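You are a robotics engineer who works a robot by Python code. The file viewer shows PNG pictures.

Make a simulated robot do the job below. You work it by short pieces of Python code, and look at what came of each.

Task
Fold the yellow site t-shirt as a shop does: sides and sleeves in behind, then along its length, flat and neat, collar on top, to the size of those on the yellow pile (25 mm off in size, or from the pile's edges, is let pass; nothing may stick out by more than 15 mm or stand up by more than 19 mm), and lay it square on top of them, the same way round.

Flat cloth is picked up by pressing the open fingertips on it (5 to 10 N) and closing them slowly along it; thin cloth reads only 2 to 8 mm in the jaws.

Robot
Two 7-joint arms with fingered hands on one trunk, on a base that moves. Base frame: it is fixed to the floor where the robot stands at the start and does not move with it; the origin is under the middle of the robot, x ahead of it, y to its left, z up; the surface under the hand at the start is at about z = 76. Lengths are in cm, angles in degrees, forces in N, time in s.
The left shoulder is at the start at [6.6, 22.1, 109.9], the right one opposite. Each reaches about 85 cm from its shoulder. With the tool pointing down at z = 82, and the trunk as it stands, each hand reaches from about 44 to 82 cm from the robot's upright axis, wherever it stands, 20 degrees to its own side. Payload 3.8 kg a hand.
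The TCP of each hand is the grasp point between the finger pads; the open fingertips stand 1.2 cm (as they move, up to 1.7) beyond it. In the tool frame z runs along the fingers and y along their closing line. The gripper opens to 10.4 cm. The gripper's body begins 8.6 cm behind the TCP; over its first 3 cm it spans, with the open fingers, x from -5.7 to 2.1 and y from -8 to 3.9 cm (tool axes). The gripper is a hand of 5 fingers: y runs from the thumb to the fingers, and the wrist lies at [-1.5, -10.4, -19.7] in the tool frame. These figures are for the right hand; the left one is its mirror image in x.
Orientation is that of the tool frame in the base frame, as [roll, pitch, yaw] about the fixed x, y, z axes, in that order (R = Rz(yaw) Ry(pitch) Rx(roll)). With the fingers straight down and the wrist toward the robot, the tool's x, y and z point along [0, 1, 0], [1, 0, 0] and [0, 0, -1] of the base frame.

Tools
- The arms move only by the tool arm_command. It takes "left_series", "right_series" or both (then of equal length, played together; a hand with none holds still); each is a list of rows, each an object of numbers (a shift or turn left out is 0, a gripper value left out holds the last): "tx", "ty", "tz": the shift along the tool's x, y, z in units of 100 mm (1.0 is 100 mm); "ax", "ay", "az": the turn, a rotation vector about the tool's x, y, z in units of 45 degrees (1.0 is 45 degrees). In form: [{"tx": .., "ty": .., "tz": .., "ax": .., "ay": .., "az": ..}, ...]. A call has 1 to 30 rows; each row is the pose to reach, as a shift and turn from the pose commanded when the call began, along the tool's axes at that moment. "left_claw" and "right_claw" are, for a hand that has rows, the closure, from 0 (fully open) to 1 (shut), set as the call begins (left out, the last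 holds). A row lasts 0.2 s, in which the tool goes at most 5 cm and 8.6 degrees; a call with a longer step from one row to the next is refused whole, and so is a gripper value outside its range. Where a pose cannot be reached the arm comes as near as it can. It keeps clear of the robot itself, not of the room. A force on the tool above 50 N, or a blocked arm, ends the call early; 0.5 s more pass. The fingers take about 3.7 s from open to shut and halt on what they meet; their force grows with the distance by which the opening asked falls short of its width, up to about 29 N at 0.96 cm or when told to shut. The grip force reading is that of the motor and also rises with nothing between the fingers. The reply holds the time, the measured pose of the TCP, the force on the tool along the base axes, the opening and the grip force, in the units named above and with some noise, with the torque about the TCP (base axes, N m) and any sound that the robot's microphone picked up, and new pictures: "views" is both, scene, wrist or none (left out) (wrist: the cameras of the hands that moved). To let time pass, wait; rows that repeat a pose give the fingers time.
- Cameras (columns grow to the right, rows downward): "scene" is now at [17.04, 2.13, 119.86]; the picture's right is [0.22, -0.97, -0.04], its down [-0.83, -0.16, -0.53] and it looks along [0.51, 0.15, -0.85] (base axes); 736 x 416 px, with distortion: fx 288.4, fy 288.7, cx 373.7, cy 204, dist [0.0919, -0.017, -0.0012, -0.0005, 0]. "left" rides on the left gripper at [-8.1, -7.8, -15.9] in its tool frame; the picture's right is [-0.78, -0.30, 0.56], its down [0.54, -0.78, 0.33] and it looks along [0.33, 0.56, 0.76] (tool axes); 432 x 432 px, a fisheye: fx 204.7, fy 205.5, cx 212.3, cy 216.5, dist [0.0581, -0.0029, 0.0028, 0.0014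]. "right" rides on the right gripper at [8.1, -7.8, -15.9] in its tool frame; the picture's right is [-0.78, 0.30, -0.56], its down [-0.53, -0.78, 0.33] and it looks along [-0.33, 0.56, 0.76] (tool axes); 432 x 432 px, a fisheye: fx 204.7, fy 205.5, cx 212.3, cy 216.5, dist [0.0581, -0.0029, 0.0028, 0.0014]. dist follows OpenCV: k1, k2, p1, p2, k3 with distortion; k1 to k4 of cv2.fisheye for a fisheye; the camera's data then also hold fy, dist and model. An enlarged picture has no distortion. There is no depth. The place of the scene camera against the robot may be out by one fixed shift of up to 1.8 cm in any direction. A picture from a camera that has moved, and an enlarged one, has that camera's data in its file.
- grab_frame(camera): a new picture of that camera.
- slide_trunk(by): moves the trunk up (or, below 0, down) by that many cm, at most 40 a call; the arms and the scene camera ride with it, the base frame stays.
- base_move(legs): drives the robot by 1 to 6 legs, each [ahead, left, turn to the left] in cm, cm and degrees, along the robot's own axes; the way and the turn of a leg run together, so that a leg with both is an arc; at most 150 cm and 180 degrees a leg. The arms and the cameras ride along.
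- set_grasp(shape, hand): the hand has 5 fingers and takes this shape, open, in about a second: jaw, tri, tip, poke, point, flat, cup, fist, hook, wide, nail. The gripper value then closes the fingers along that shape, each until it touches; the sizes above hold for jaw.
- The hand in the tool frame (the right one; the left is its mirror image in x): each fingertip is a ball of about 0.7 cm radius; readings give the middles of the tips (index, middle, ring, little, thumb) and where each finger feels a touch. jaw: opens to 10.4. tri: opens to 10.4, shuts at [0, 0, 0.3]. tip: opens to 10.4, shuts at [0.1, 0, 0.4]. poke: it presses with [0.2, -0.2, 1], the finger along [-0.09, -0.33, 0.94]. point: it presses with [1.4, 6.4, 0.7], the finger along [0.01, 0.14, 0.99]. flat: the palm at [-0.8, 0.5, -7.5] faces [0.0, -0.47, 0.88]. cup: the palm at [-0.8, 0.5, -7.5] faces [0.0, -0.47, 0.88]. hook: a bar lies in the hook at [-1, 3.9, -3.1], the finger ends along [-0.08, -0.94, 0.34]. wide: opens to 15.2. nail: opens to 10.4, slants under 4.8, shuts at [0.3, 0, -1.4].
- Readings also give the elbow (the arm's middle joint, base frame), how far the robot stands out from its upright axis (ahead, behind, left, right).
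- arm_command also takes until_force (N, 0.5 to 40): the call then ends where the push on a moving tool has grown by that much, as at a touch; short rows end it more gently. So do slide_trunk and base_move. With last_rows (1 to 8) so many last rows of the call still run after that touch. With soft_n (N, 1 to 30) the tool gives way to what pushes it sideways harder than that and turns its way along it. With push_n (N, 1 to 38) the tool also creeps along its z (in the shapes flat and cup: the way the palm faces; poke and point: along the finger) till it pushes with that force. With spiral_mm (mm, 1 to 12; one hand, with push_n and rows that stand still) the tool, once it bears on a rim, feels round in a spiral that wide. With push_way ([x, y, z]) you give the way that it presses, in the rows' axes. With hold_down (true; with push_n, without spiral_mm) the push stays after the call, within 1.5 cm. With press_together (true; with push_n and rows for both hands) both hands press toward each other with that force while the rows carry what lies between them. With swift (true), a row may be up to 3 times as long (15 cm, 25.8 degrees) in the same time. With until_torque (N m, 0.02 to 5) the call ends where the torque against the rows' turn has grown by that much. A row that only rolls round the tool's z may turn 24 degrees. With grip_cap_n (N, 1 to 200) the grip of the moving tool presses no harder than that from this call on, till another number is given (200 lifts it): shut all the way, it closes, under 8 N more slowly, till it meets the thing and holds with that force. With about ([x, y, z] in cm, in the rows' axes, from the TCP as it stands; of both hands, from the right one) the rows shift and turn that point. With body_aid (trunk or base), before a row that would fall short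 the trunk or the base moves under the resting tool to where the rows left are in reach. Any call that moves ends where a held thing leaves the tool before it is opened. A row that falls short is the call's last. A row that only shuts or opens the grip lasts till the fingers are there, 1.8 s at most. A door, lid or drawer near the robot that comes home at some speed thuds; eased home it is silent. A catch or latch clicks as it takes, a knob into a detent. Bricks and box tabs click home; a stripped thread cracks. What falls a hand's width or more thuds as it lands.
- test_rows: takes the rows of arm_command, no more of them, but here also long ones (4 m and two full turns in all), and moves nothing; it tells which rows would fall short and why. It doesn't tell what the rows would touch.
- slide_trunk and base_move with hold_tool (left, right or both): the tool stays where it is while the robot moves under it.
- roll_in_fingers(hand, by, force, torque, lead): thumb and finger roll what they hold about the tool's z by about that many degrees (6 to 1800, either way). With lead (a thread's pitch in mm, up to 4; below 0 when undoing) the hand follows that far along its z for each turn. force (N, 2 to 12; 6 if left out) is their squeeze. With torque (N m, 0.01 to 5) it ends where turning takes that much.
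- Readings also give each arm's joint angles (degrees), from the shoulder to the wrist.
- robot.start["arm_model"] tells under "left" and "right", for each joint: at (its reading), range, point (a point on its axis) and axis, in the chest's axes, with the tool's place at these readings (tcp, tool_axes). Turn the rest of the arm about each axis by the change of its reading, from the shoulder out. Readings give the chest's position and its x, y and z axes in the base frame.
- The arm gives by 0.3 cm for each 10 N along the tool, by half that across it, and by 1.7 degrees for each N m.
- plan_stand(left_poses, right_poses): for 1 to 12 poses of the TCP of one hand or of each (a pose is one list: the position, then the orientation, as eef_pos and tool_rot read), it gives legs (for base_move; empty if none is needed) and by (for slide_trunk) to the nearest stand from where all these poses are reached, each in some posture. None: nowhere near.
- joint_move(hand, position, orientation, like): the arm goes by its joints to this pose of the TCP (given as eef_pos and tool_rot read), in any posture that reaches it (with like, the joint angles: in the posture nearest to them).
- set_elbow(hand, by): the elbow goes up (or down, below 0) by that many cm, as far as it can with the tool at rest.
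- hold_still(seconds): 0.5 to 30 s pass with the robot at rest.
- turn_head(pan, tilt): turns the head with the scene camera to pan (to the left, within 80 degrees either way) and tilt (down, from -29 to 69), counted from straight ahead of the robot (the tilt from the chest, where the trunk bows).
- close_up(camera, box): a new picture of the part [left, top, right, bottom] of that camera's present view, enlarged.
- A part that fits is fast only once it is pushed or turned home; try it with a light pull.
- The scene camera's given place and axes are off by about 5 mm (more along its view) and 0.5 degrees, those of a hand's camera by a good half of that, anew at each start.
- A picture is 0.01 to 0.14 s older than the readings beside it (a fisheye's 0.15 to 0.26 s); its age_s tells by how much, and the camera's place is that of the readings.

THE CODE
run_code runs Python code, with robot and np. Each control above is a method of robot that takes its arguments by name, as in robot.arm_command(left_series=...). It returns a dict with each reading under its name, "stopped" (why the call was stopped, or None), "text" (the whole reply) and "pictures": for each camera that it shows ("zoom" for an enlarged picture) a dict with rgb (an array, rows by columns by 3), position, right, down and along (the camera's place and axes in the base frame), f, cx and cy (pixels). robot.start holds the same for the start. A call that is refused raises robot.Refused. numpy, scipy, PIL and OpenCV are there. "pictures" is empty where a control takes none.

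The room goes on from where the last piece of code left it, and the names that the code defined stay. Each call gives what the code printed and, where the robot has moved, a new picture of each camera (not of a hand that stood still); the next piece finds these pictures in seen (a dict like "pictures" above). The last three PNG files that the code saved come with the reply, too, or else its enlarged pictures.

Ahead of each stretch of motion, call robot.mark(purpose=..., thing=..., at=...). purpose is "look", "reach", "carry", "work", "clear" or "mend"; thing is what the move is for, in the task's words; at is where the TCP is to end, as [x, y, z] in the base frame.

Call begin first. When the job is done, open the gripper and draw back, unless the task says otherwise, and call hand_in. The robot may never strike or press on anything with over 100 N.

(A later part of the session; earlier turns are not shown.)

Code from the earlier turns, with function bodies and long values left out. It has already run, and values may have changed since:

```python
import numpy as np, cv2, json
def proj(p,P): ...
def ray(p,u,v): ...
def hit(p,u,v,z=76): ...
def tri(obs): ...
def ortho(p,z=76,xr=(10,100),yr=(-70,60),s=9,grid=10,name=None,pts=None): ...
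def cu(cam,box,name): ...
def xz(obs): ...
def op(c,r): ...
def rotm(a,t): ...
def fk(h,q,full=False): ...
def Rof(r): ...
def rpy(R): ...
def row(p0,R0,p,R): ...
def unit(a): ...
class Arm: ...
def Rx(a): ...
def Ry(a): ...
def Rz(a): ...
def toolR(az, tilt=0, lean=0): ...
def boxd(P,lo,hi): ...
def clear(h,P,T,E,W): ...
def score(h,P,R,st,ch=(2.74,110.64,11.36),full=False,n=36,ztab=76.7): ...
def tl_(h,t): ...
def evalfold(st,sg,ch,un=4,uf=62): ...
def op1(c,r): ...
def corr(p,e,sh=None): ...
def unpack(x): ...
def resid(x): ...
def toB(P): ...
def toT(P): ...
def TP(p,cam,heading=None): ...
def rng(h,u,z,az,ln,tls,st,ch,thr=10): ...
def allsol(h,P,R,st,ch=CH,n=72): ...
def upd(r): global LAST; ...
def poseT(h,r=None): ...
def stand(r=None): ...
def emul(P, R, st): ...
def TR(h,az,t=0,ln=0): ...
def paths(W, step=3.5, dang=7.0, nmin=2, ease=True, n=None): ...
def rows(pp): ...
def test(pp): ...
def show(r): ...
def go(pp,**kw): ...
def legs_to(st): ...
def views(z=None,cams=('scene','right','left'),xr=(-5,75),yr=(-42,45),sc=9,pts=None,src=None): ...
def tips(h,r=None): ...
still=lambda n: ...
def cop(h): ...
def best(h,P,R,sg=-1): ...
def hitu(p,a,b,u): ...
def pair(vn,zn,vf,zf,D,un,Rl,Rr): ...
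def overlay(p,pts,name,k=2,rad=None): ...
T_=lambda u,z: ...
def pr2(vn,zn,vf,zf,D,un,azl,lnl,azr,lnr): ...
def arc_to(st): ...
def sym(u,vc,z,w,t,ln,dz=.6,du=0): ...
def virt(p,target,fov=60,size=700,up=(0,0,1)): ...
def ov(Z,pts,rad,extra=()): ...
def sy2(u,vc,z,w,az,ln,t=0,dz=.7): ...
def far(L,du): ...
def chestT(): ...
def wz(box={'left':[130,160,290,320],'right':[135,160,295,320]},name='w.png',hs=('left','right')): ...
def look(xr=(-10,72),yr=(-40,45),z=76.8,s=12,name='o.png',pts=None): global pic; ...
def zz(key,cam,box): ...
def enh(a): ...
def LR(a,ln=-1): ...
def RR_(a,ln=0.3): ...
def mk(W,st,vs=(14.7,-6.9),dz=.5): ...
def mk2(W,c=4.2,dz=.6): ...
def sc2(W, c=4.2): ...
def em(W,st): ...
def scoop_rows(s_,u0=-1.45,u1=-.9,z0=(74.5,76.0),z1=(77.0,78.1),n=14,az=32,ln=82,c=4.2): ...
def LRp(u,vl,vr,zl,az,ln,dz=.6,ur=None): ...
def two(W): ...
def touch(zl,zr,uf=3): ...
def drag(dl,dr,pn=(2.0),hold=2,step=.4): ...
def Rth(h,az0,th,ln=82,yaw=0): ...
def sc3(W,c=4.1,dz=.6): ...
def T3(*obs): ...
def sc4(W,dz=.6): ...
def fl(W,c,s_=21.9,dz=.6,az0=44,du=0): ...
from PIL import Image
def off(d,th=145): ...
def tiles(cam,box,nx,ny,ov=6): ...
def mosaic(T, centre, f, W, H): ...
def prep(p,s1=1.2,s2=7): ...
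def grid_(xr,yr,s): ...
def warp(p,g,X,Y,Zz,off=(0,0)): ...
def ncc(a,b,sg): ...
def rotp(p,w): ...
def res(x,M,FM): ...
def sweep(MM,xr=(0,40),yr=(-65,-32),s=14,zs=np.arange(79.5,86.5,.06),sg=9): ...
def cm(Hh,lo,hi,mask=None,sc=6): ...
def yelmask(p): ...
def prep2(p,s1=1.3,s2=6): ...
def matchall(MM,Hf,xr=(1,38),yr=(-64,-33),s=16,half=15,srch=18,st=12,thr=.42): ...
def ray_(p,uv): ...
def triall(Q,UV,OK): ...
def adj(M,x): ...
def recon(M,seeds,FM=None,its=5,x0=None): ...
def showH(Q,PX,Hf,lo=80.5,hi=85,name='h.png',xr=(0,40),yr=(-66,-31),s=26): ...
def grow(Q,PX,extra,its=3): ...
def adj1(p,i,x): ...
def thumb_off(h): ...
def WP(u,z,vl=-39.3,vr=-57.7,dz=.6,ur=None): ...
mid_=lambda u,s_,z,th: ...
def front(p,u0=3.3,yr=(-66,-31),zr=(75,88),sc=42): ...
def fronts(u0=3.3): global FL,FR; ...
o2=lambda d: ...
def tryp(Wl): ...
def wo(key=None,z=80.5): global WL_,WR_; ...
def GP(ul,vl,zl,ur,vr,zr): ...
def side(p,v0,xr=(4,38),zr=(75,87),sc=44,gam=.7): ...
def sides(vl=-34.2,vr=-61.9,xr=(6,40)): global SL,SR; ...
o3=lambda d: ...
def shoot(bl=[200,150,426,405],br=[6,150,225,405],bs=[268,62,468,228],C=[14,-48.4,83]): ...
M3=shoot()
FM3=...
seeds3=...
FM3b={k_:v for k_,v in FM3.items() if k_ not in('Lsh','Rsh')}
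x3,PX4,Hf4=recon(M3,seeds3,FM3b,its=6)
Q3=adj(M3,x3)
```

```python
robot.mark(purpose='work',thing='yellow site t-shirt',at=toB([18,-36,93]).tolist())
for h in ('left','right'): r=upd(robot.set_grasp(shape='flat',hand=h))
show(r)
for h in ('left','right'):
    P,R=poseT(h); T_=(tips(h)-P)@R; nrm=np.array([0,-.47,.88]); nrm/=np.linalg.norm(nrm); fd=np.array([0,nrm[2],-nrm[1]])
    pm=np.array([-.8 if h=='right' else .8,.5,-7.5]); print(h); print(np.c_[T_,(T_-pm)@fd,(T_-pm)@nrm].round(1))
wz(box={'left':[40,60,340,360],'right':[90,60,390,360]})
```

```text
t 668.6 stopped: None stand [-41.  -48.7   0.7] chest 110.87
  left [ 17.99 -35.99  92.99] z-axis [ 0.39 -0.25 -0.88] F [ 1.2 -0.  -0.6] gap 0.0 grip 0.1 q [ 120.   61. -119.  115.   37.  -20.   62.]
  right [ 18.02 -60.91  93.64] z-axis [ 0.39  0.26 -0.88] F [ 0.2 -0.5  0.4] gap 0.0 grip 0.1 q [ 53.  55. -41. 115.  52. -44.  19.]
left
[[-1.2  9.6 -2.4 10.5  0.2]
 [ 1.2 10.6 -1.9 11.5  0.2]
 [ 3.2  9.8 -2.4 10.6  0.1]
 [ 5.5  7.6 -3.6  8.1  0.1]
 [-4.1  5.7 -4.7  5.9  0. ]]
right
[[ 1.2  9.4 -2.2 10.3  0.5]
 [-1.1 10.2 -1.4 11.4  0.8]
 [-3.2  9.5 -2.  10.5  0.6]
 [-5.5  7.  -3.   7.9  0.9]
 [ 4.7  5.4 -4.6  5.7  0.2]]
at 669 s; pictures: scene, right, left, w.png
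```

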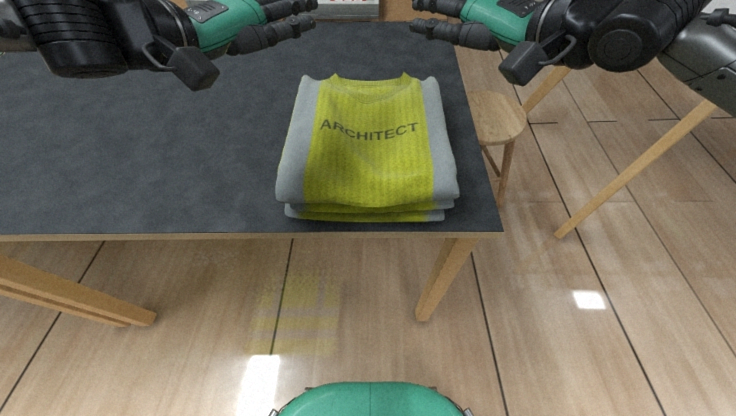

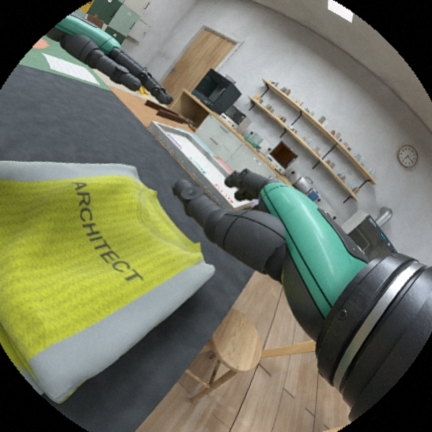

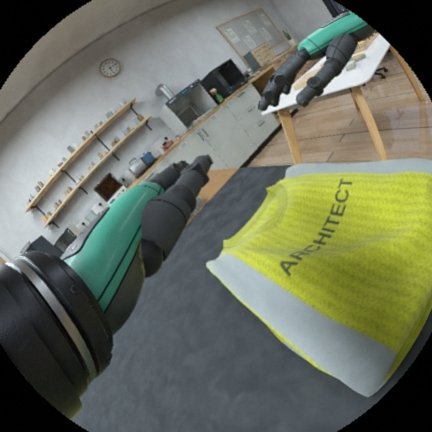

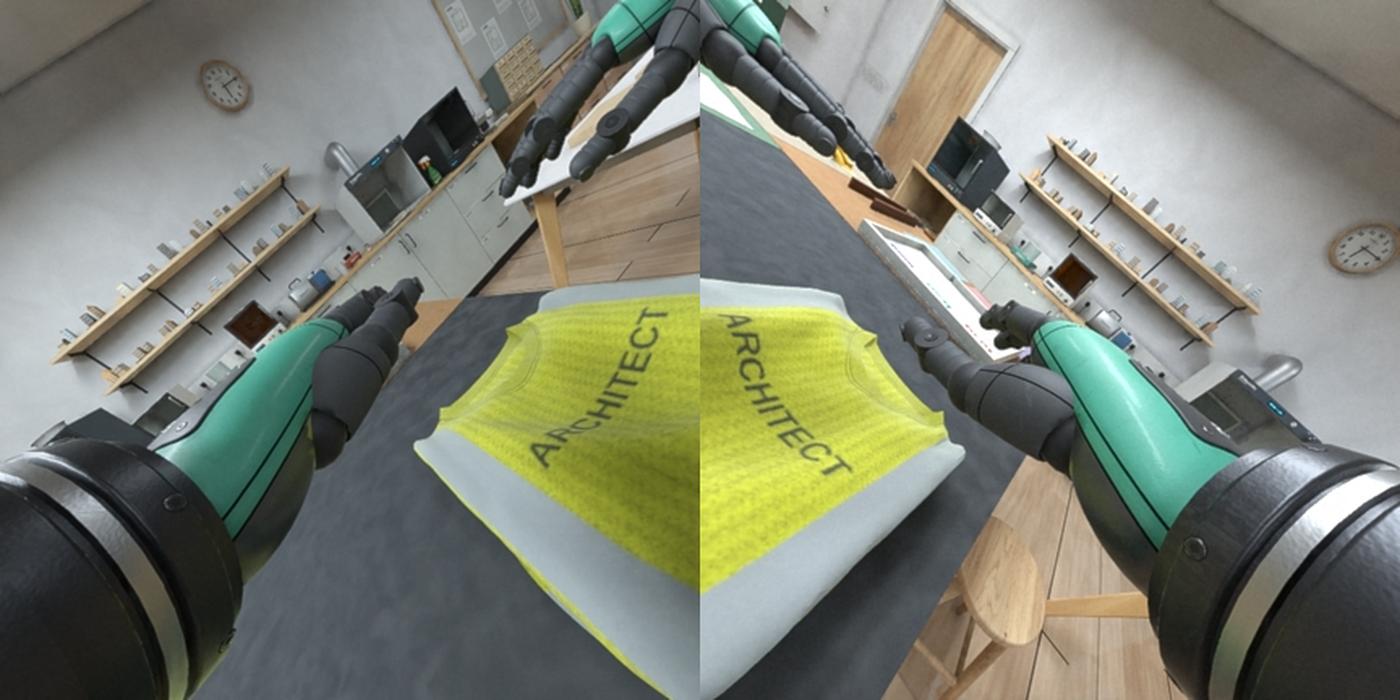

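```python
def edges(Q,z=82.3):
    out={}
    for n,yr in(('L',(-40,-30)),('R',(-67,-57))):
        im=np.array(ortho(Q[n],z=z,xr=(2,36),yr=yr,s=20,grid=0)).astype('f4'); g=cv2.GaussianBlur(im[...,1],(0,0),1.2); d=np.gradient(g,axis=1)*(1 if n=='L' else -1)
        out[n]=[round(yr[1]-(np.argmax(d[int((36-u)*20)-3:int((36-u)*20)+3].mean(0))+.5)/20,1) for u in range(4,34,3)]
    print('u   ',list(range(4,34,3))); print('left',out['L']); print('right',out['R']); print('width',(np.array(out['L'])-out['R']).round(1)); print(Q['L']['position'].round(1),Q['R']['position'].round(1))
edges(Q3)
for n,p,z in(('pile top near L',(131,985),79.3),('pile top near R',(1230,990),79.3),('pile low L',(96,1025),77.4),('pile low R',(1171,1078),77.4),('mine L',(47,900),83),('mine R',(1263,915),82)): print(n,hit(Q3['S'],*p,z=z).round(1))
print('pile low R corner',tri([(Q3['R'],517,1130),(Q3['S'],1168,1082)]))
Image.fromarray(np.hstack([np.array(ortho(Q3[n],z=82.3,xr=(-2,40),yr=(-67,-30),s=20,grid=5)) for n in 'LR'])).save('o.png')
def PP(h,u,v,z,az,ln=28):
    sg=-1 if h=='left' else 1; R=TR(h,sg*az,0,ln); c=np.array([-.8*sg,.5,-7.5])+6*np.array([0,.882,.471])+.9*np.array([0,-.471,.882])
    return (np.array([u,v,z])-R@c,R)
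def PAT(ul,vl,ur,vr,z,az=22,ln=27,dz=.7): return (PP('left',ul,vl,z,az,ln),PP('right',ur,vr,z+dz,az,ln))
for Wl in ([PAT(13,-39,12,-58,90),PAT(9.5,-39.8,9.5,-57.3,85.5),PAT(9.5,-39.8,9.5,-57.3,81.5),PAT(9.5,-39.8,9.5,-57.3,86),PAT(21,-40,21,-57.3,86,ln=24),PAT(21,-40,21,-57.3,81.5,ln=24)],):
    pp=paths(two(Wl),step=2); print(test(pp),len(pp['left']))
    for w in Wl: P,R=w[0]; print(P.round(1),'cam',(P+R@[-8.1,-7.8,-15.9]).round(1),'thumb',(P+R@[-4.1,5.7,-4.7]).round(1),'mid',(P+R@[1.2,10.6,-1.9]).round(1),'little',(P+R@[5.5,7.6,-3.6]).round(1),'palm',(P+R@[.8,.5,-7.5]).round(1))
```

```text
u    [4, 7, 10, 13, 16, 19, 22, 25, 28, 31]
left [np.float64(-34.3), np.float64(-34.0), np.float64(-33.8), np.float64(-33.7), np.float64(-34.0), np.float64(-34.0), np.float64(-34.0), np.float64(-34.2), np.float64(-36.7), np.float64(-35.5)]
right [np.float64(-62.5), np.float64(-62.4), np.float64(-62.5), np.float64(-62.5), np.float64(-62.5), np.float64(-62.6), np.float64(-62.6), np.float64(-62.6), np.float64(-60.3), np.float64(-60.6)]
width [28.2 28.4 28.7 28.8 28.5 28.6 28.6 28.4 23.6 25.1]
[  1.1 -35.1 103.9] [  1.9 -61.7 103.9]
pile top near L [  3.3 -35.6  79.3]
pile top near R [  3.2 -62.4  79.3]
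pile low L [  3.4 -34.3  77.4]
pile low R [  1.9 -61.   77.4]
mine L [  3.2 -34.5  83. ]
mine R [  3.4 -62.7  82. ]
pile low R corner (array([  1.77369375, -60.97185486,  77.40534948]), [0.02, 0.02])
every row is in reach 24
[  9.9 -38.6  84.1] cam [ -6.3 -40.8  94.7] thumb [ 11.1 -43.5  90.9] mid [ 18.3 -40.7  90.6] little [ 16.7 -35.4  90.8] palm [  7.5 -36.8  91. ]
[  6.4 -39.4  79.6] cam [ -9.8 -41.6  90.2] thumb [  7.6 -44.3  86.4] mid [ 14.8 -41.5  86.1] little [ 13.2 -36.2  86.3] palm [  4.  -37.6  86.5]
[  6.4 -39.4  75.6] cam [ -9.8 -41.6  86.2] thumb [  7.6 -44.3  82.4] mid [ 14.8 -41.5  82.1] little [ 13.2 -36.2  82.3] palm [  4.  -37.6  82.5]
[  6.4 -39.4  80.1] cam [ -9.8 -41.6  90.7] thumb [  7.6 -44.3  86.9] mid [ 14.8 -41.5  86.6] little [ 13.2 -36.2  86.8] palm [  4.  -37.6  87. ]
[ 17.6 -39.5  80.3] cam [  2.  -41.9  91.6] thumb [ 19.1 -44.5  86.9] mid [ 26.3 -41.7  86.3] little [ 24.8 -36.4  86.7] palm [ 15.5 -37.8  87.3]
[ 17.6 -39.5  75.8] cam [  2.  -41.9  87.1] thumb [ 19.1 -44.5  82.4] mid [ 26.3 -41.7  81.8] little [ 24.8 -36.4  82.2] palm [ 15.5 -37.8  82.8]
at 669 s; pictures: scene, o.png
```

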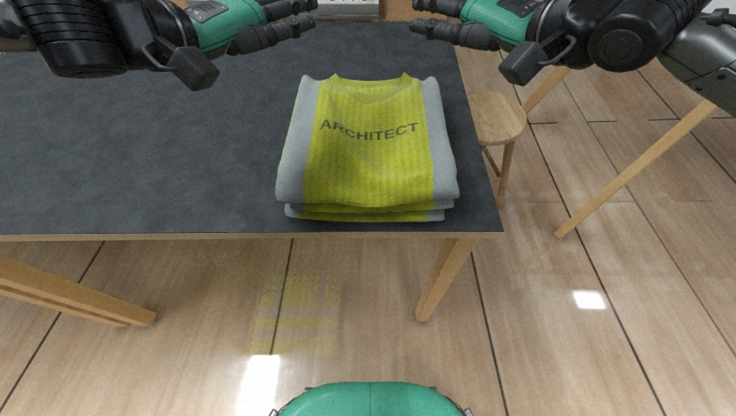

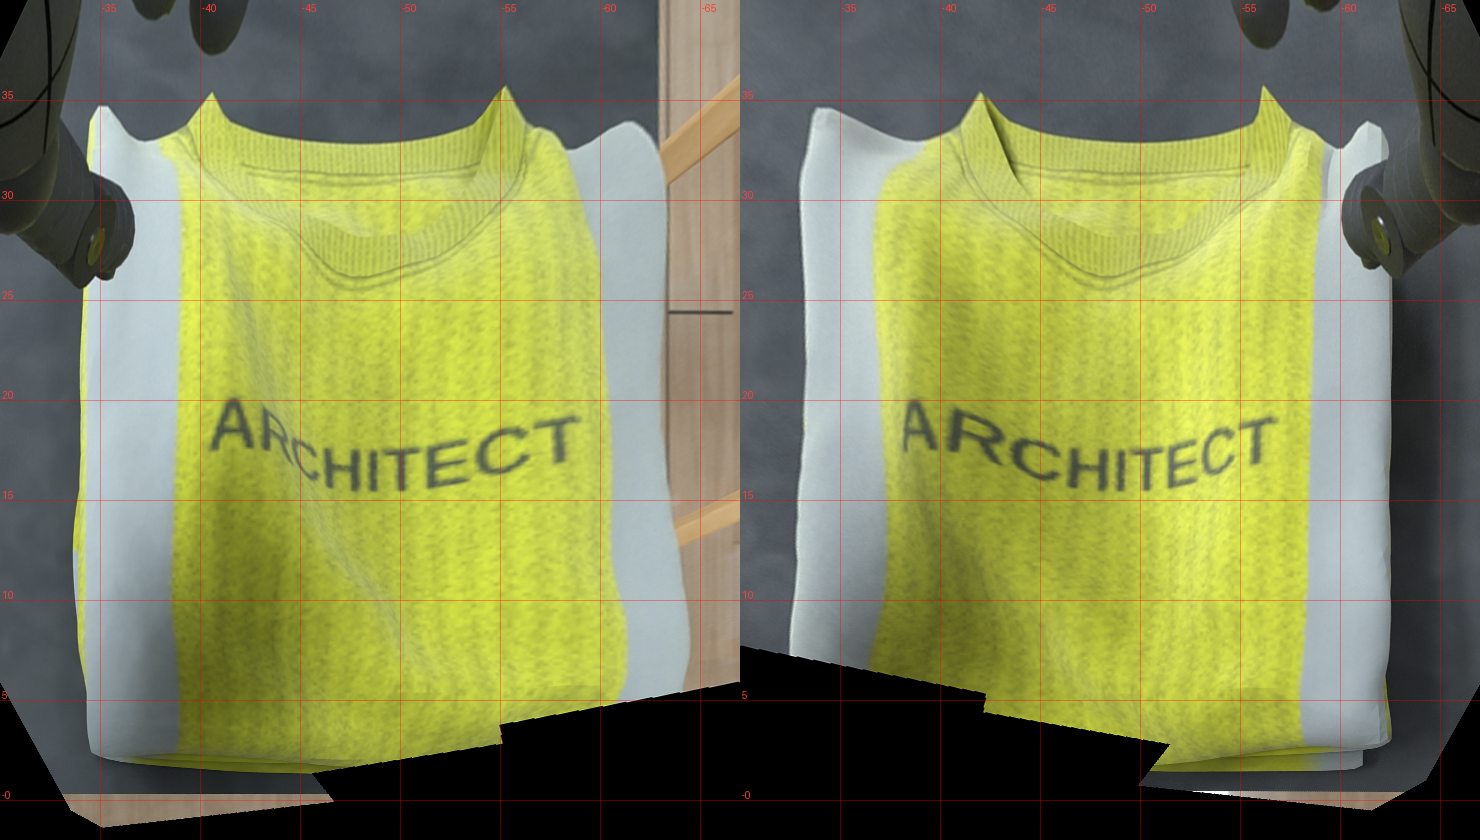

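```python
Wd=PAT(9.3,-39.8,9.3,-57.5,81.0)
robot.mark(purpose='work',thing='yellow site t-shirt',at=toB(Wd[0][0]).tolist())
pp=paths(two([PAT(13,-39,12,-58,90),PAT(9.3,-39.6,9.3,-57.7,85.2)]),step=2.4); t=test(pp); assert 'every row' in t,t
go(pp)
pp=paths(two([Wd]),step=.5,ease=False); t=test(pp); assert 'every row' in t,t
go(pp,until_force=10)
print(tips('left').round(1),tips('right').round(1))
wz(box={'left':[100,60,400,360],'right':[30,60,330,360]})
look(xr=(-5,45),yr=(-70,-25),z=82,s=18)
```

```text
t 671.1 stopped: None stand [-41.  -48.7   0.7] chest 110.83
  left [  6.15 -39.21  79.32] z-axis [ 0.42 -0.17 -0.89] F [ 1.4 -0.3 -0.6] gap 0.0 grip 0.0 q [  86.   62. -112.  132.  -13.  -50.   95.]
  right [  6.2  -58.11  79.99] z-axis [ 0.42  0.17 -0.89] F [ 0.3 -0.4  0.9] gap 9.61 grip 0.1 q [ 20.  54. -42. 133.  -2. -47.  53.]
   left joints allow a turn about the tool's z of : [320.0, -110.0]
   right joints allow a turn about the tool's z of : [110.0, -40.0]
t 673.4 stopped: None stand [-41.  -48.7   0.7] chest 110.83
  left [  6.17 -39.42  75.21] z-axis [ 0.42 -0.17 -0.89] F [ 0.9 -0.1  1.5] gap 0.0 grip 0.1 q [  79.   59. -111.  126.  -20.  -50.  100.]
  right [  6.21 -57.94  75.84] z-axis [ 0.42  0.17 -0.89] F [ 0.2 -0.7  2.8] gap 9.61 grip 0.0 q [ 16.  50. -43. 128.  -9. -42.  55.]
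   left joints allow a turn about the tool's z of : [310.0, -110.0]
   right joints allow a turn about the tool's z of : [100.0, -50.0]
[[ 12.5 -43.3  81.8]
 [ 14.5 -41.6  81.8]
 [ 14.4 -39.3  81.9]
 [ 12.9 -36.3  81.9]
 [  7.4 -44.2  82. ]] [[ 12.8 -54.1  82.3]
 [ 14.5 -55.7  82.5]
 [ 14.5 -58.1  82.5]
 [ 13.  -61.2  82.7]
 [  7.3 -53.1  82.6]]
at 675 s; pictures: scene, right, left, w.png, o.png
```

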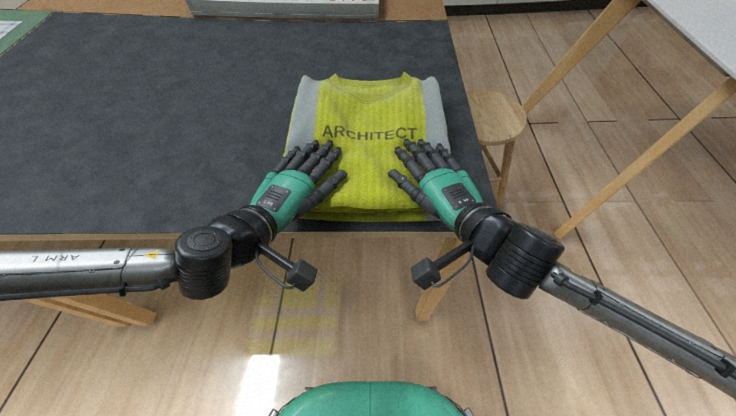

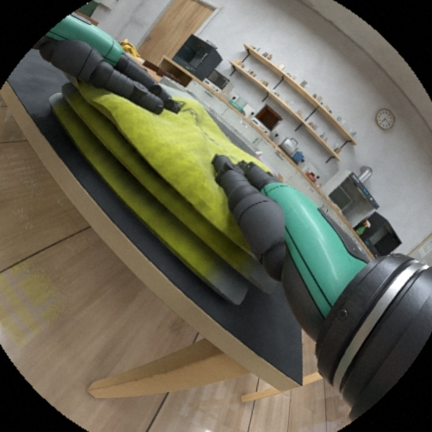

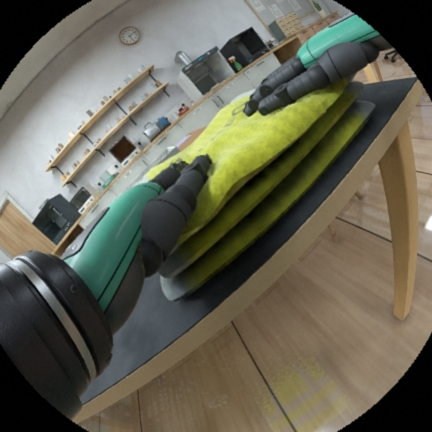

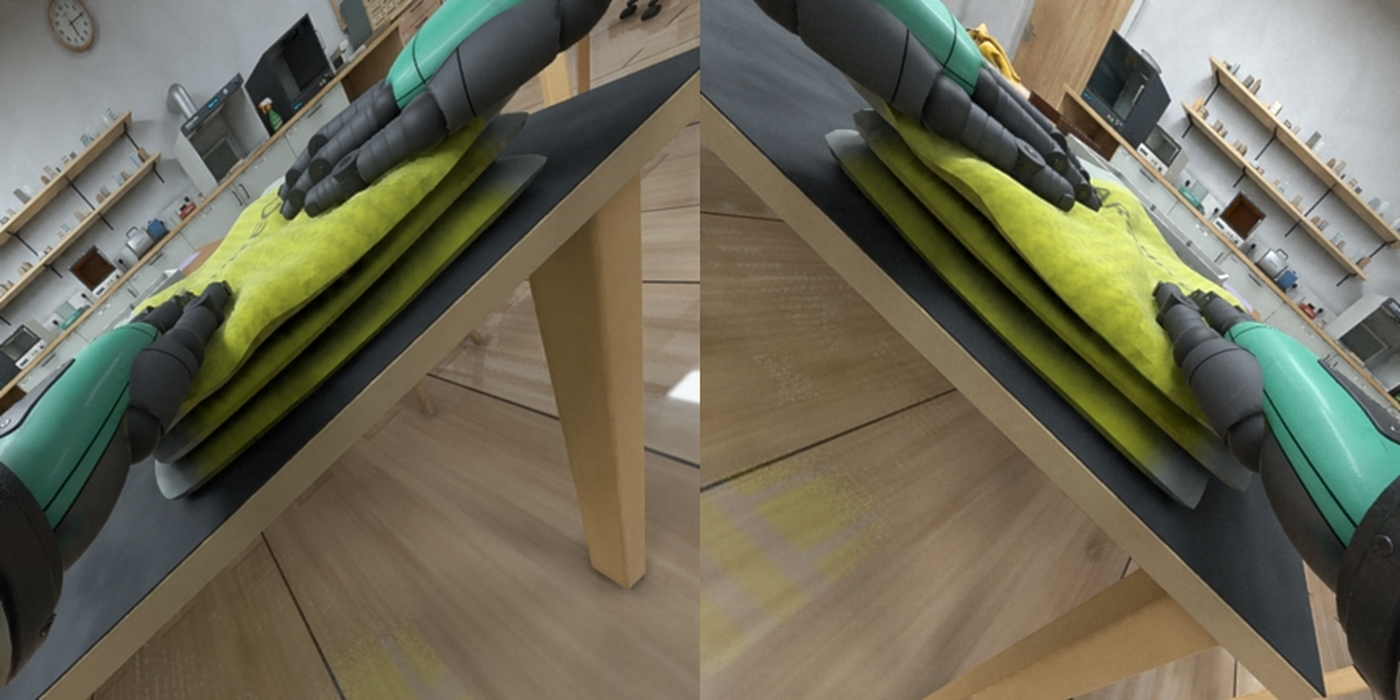

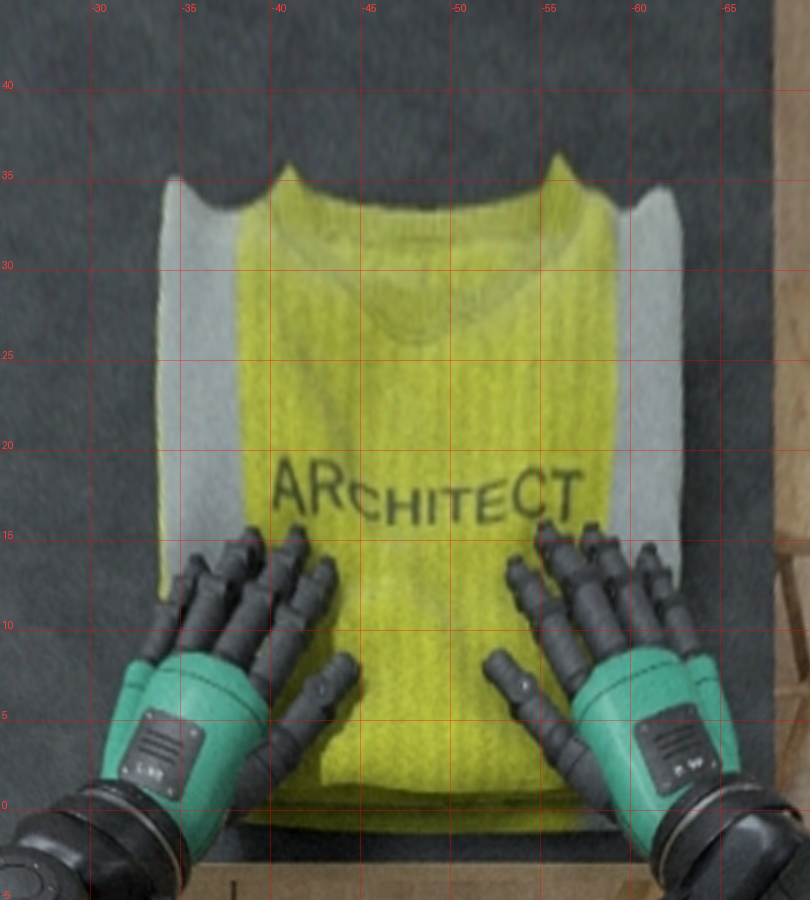

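```python
pp=paths(two([PAT(9.3,-39.8,9.3,-57.5,80.3)]),step=.18,ease=False)
go(pp,until_force=5)
Wd=PAT(21.5,-39.8,21.5,-57.5,86.5,ln=25)
robot.mark(purpose='work',thing='yellow site t-shirt',at=toB(Wd[0][0]).tolist())
pp=paths(two([PAT(9.3,-39.8,9.3,-57.5,84.6),PAT(12,-39.6,12,-57.7,88),PAT(18,-39.6,18,-57.7,89.5,ln=26)]),step=1.8); t=test(pp); assert 'every row' in t,t
go(pp)
wz(box={'left':[160,60,430,330],'right':[2,60,272,330]})
look(xr=(-5,45),yr=(-70,-25),z=82,s=18)
```

```text
t 676.3 stopped: None stand [-40.9 -48.7   0.7] chest 110.85
  left [  6.19 -39.38  74.62] z-axis [ 0.42 -0.17 -0.89] F [ 0.8 -0.3  5. ] gap 9.61 grip 0.0 q [  80.   58. -113.  125.  -21.  -50.  101.]
  right [  6.16 -57.83  75.33] z-axis [ 0.43  0.17 -0.89] F [ 0.7 -0.7  5.8] gap 9.61 grip 0.0 q [ 16.  50. -43. 127. -10. -41.  55.]
   left joints allow a turn about the tool's z of : [310.0, -120.0]
   right joints allow a turn about the tool's z of : [100.0, -50.0]
t 679.8 stopped: None stand [-41.  -48.7   0.7] chest 110.79
  left [ 14.96 -39.21  83.26] z-axis [ 0.4  -0.16 -0.9 ] F [ 1.  -0.3 -0.3] gap 0.0 grip 0.1 q [  95.   56. -108.  119.    8.  -41.   86.]
  right [ 14.97 -58.11  83.99] z-axis [ 0.4   0.17 -0.9 ] F [-0.2 -0.5  0.3] gap 9.61 grip 0.0 q [ 40.  48. -44. 120.  18. -49.  42.]
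   left joints allow a turn about the tool's z of : [330.0, -130.0]
   right joints allow a turn about the tool's z of : [120.0, -220.0]
at 680 s; pictures: scene, right, left, w.png, o.png
```

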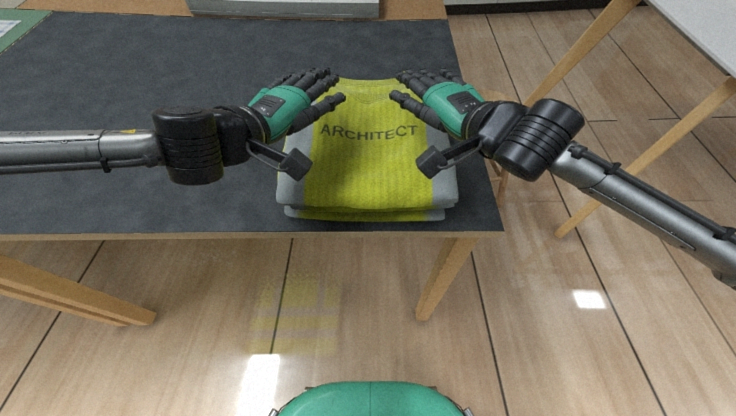

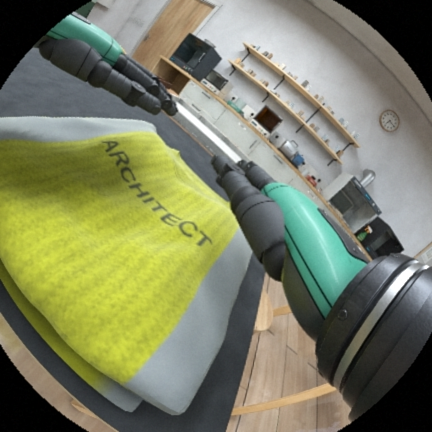

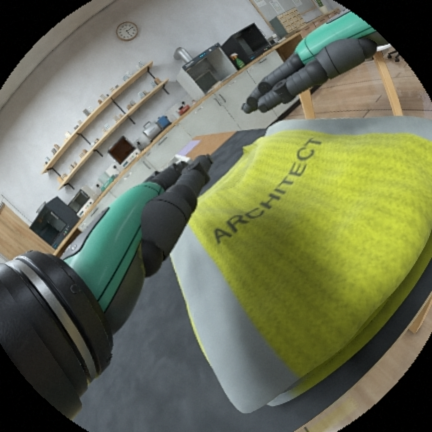

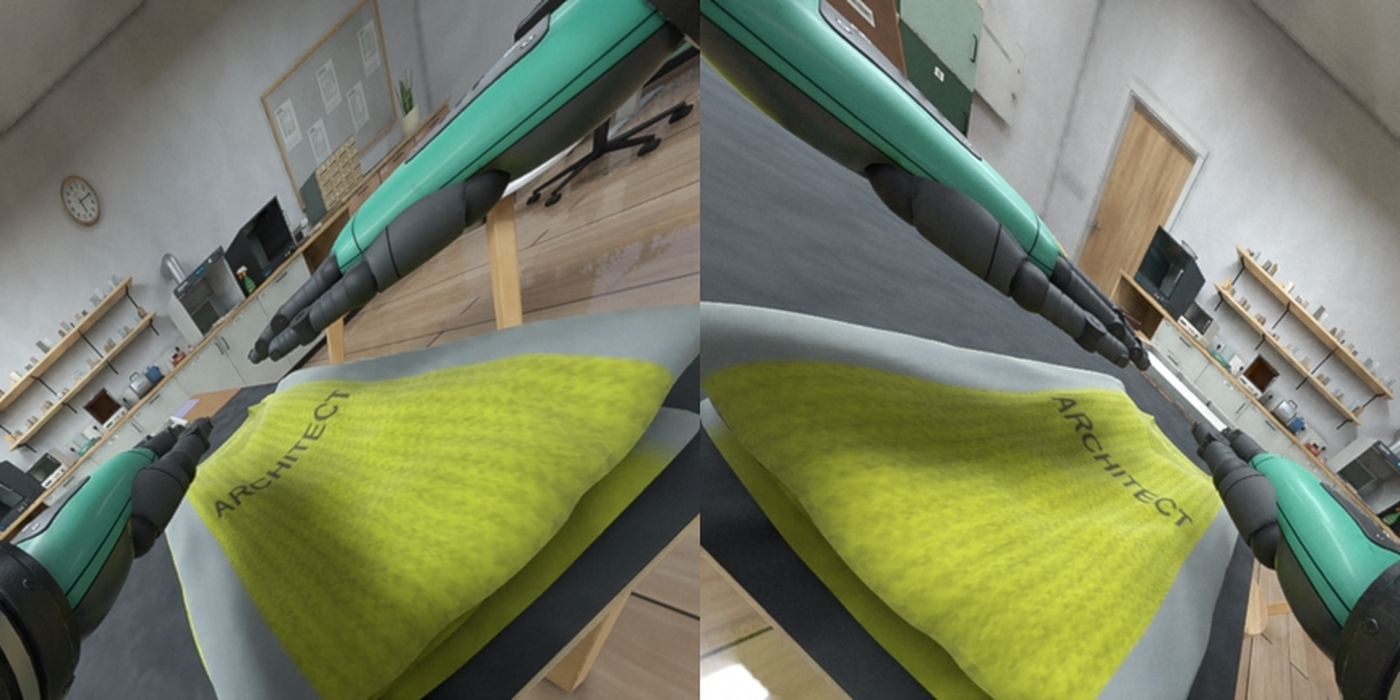

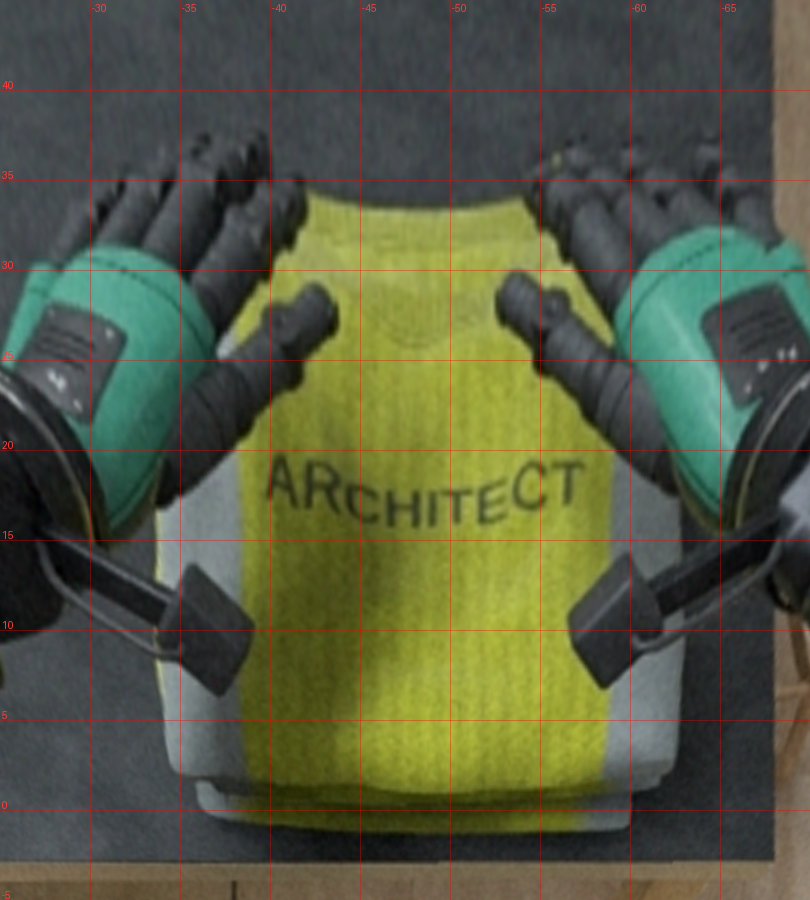

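```python
Wd=PAT(23.5,-39.8,23.5,-57.5,80.5,ln=24)
robot.mark(purpose='work',thing='yellow site t-shirt',at=toB(Wd[0][0]).tolist())
pp=paths(two([PAT(22.5,-39.6,22.5,-57.7,87.3,ln=24.5),PAT(23.5,-39.6,23.5,-57.7,84.6,ln=24)]),step=1.8); t=test(pp); assert 'every row' in t,t
go(pp)
pp=paths(two([PAT(23.5,-39.8,23.5,-57.5,81.2,ln=24)]),step=.5,ease=False)
p2=[PAT(23.5,-39.8,23.5,-57.5,z_,ln=24) for z_ in (80.95,80.7,80.5,80.35)]
pp={'left':pp['left']+[w[0] for w in p2],'right':pp['right']+[w[1] for w in p2]}; t=test(pp); assert 'every row' in t,t
go(pp,until_force=8)
look(xr=(-5,45),yr=(-70,-25),z=82,s=18)
robot.mark(purpose='clear',thing='yellow site t-shirt',at=toB([19,-36,94]).tolist())
pp=paths(two([PAT(23.5,-39.8,23.5,-57.5,85,ln=24),LRp(19,-36,-61,94,33,24)]),step=2.6); t=test(pp); assert 'every row' in t,t
go(pp)
```

```text
t 681.7 stopped: None stand [-41.  -48.7   0.7] chest 110.78
  left [ 20.06 -39.11  78.84] z-axis [ 0.38 -0.15 -0.91] F [ 1.  -0.1 -0.4] gap 0.0 grip 0.2 q [  92.   48. -107.  104.    6.  -34.   87.]
  right [ 20.07 -58.25  79.56] z-axis [ 0.38  0.16 -0.91] F [ 0.2 -0.3  0.6] gap 9.61 grip 0.0 q [ 43.  41. -47. 105.  19. -42.  36.]
   left joints allow a turn about the tool's z of : [330.0, -160.0]
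   right joints allow a turn about the tool's z of : [160.0, -30.0]
t 684.4 stopped: None stand [-40.9 -48.7   0.7] chest 110.86
  left [ 20.25 -39.26  75.18] z-axis [ 0.39 -0.15 -0.91] F [ 1.3 -0.2  6.3] gap 9.61 grip 0.1 q [  86.   45. -106.   99.   -2.  -33.   92.]
  right [ 20.02 -57.98  75.67] z-axis [ 0.38  0.15 -0.91] F [ 0.1 -0.9  5.8] gap 0.0 grip 0.1 q [ 40.  38. -48. 100.  15. -38.  37.]
   left joints allow a turn about the tool's z of : [320.0, -190.0]
   right joints allow a turn about the tool's z of : [190.0, -30.0]
t 687.7 stopped: None stand [-41.  -48.7   0.7] chest 110.91
  left [ 19.09 -36.1   93.52] z-axis [ 0.33 -0.22 -0.92] F [ 1.  -0.2 -0.7] gap 0.0 grip 0.0 q [ 130.   55. -128.  110.   53.  -17.   54.]
  right [ 19.16 -61.02  94.28] z-axis [ 0.34  0.22 -0.91] F [-0.1 -0.5  0.6] gap 0.0 grip 0.0 q [ 60.  52. -44. 112.  55. -49.  17.]
   left joints allow a turn about the tool's z of : [10.0, -150.0]
   right joints allow a turn about the tool's z of : [150.0, -180.0]
at 688 s; pictures: scene, right, left, o.png
```

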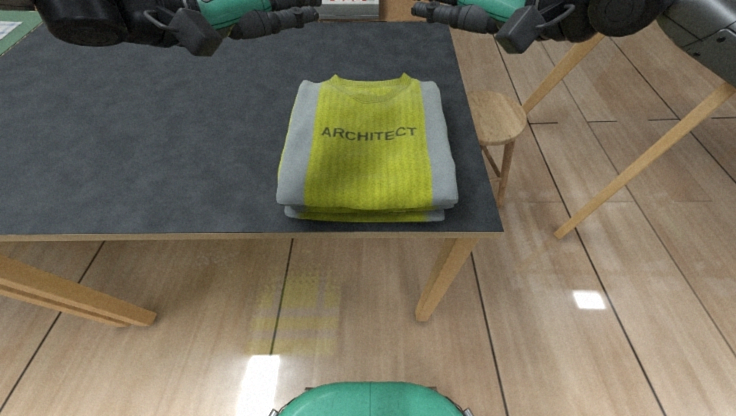

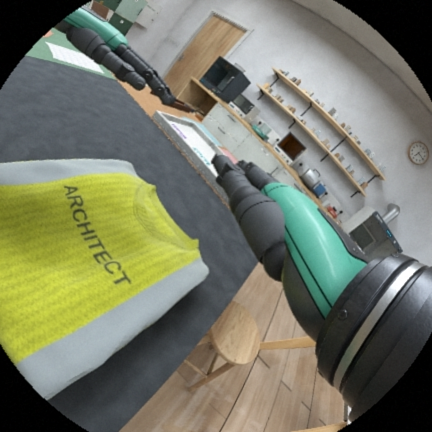

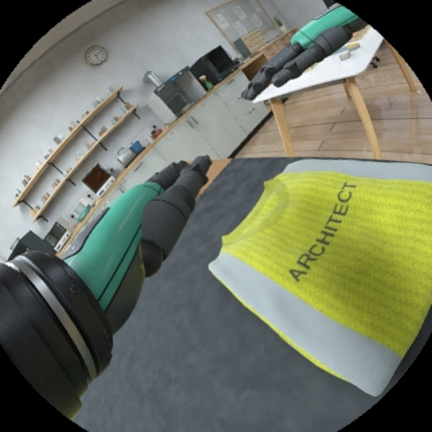

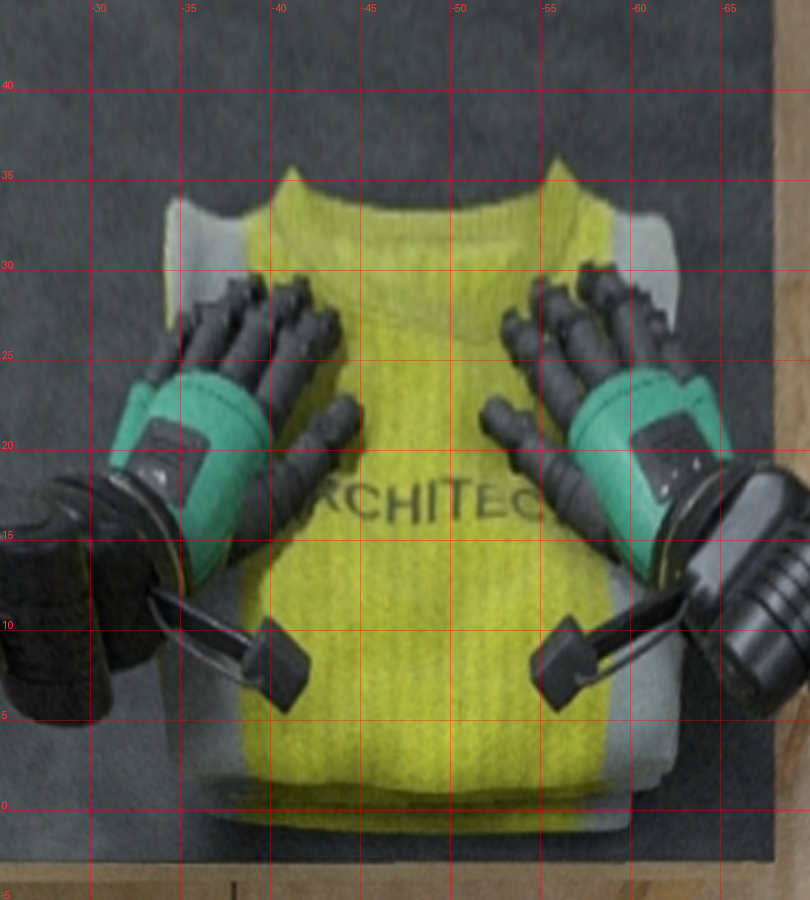

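```python
M4=shoot(bl=[200,150,426,405],br=[6,150,225,410])
```

```text
at 688 s; pictures: mL.png, mR.png, mS.png
```

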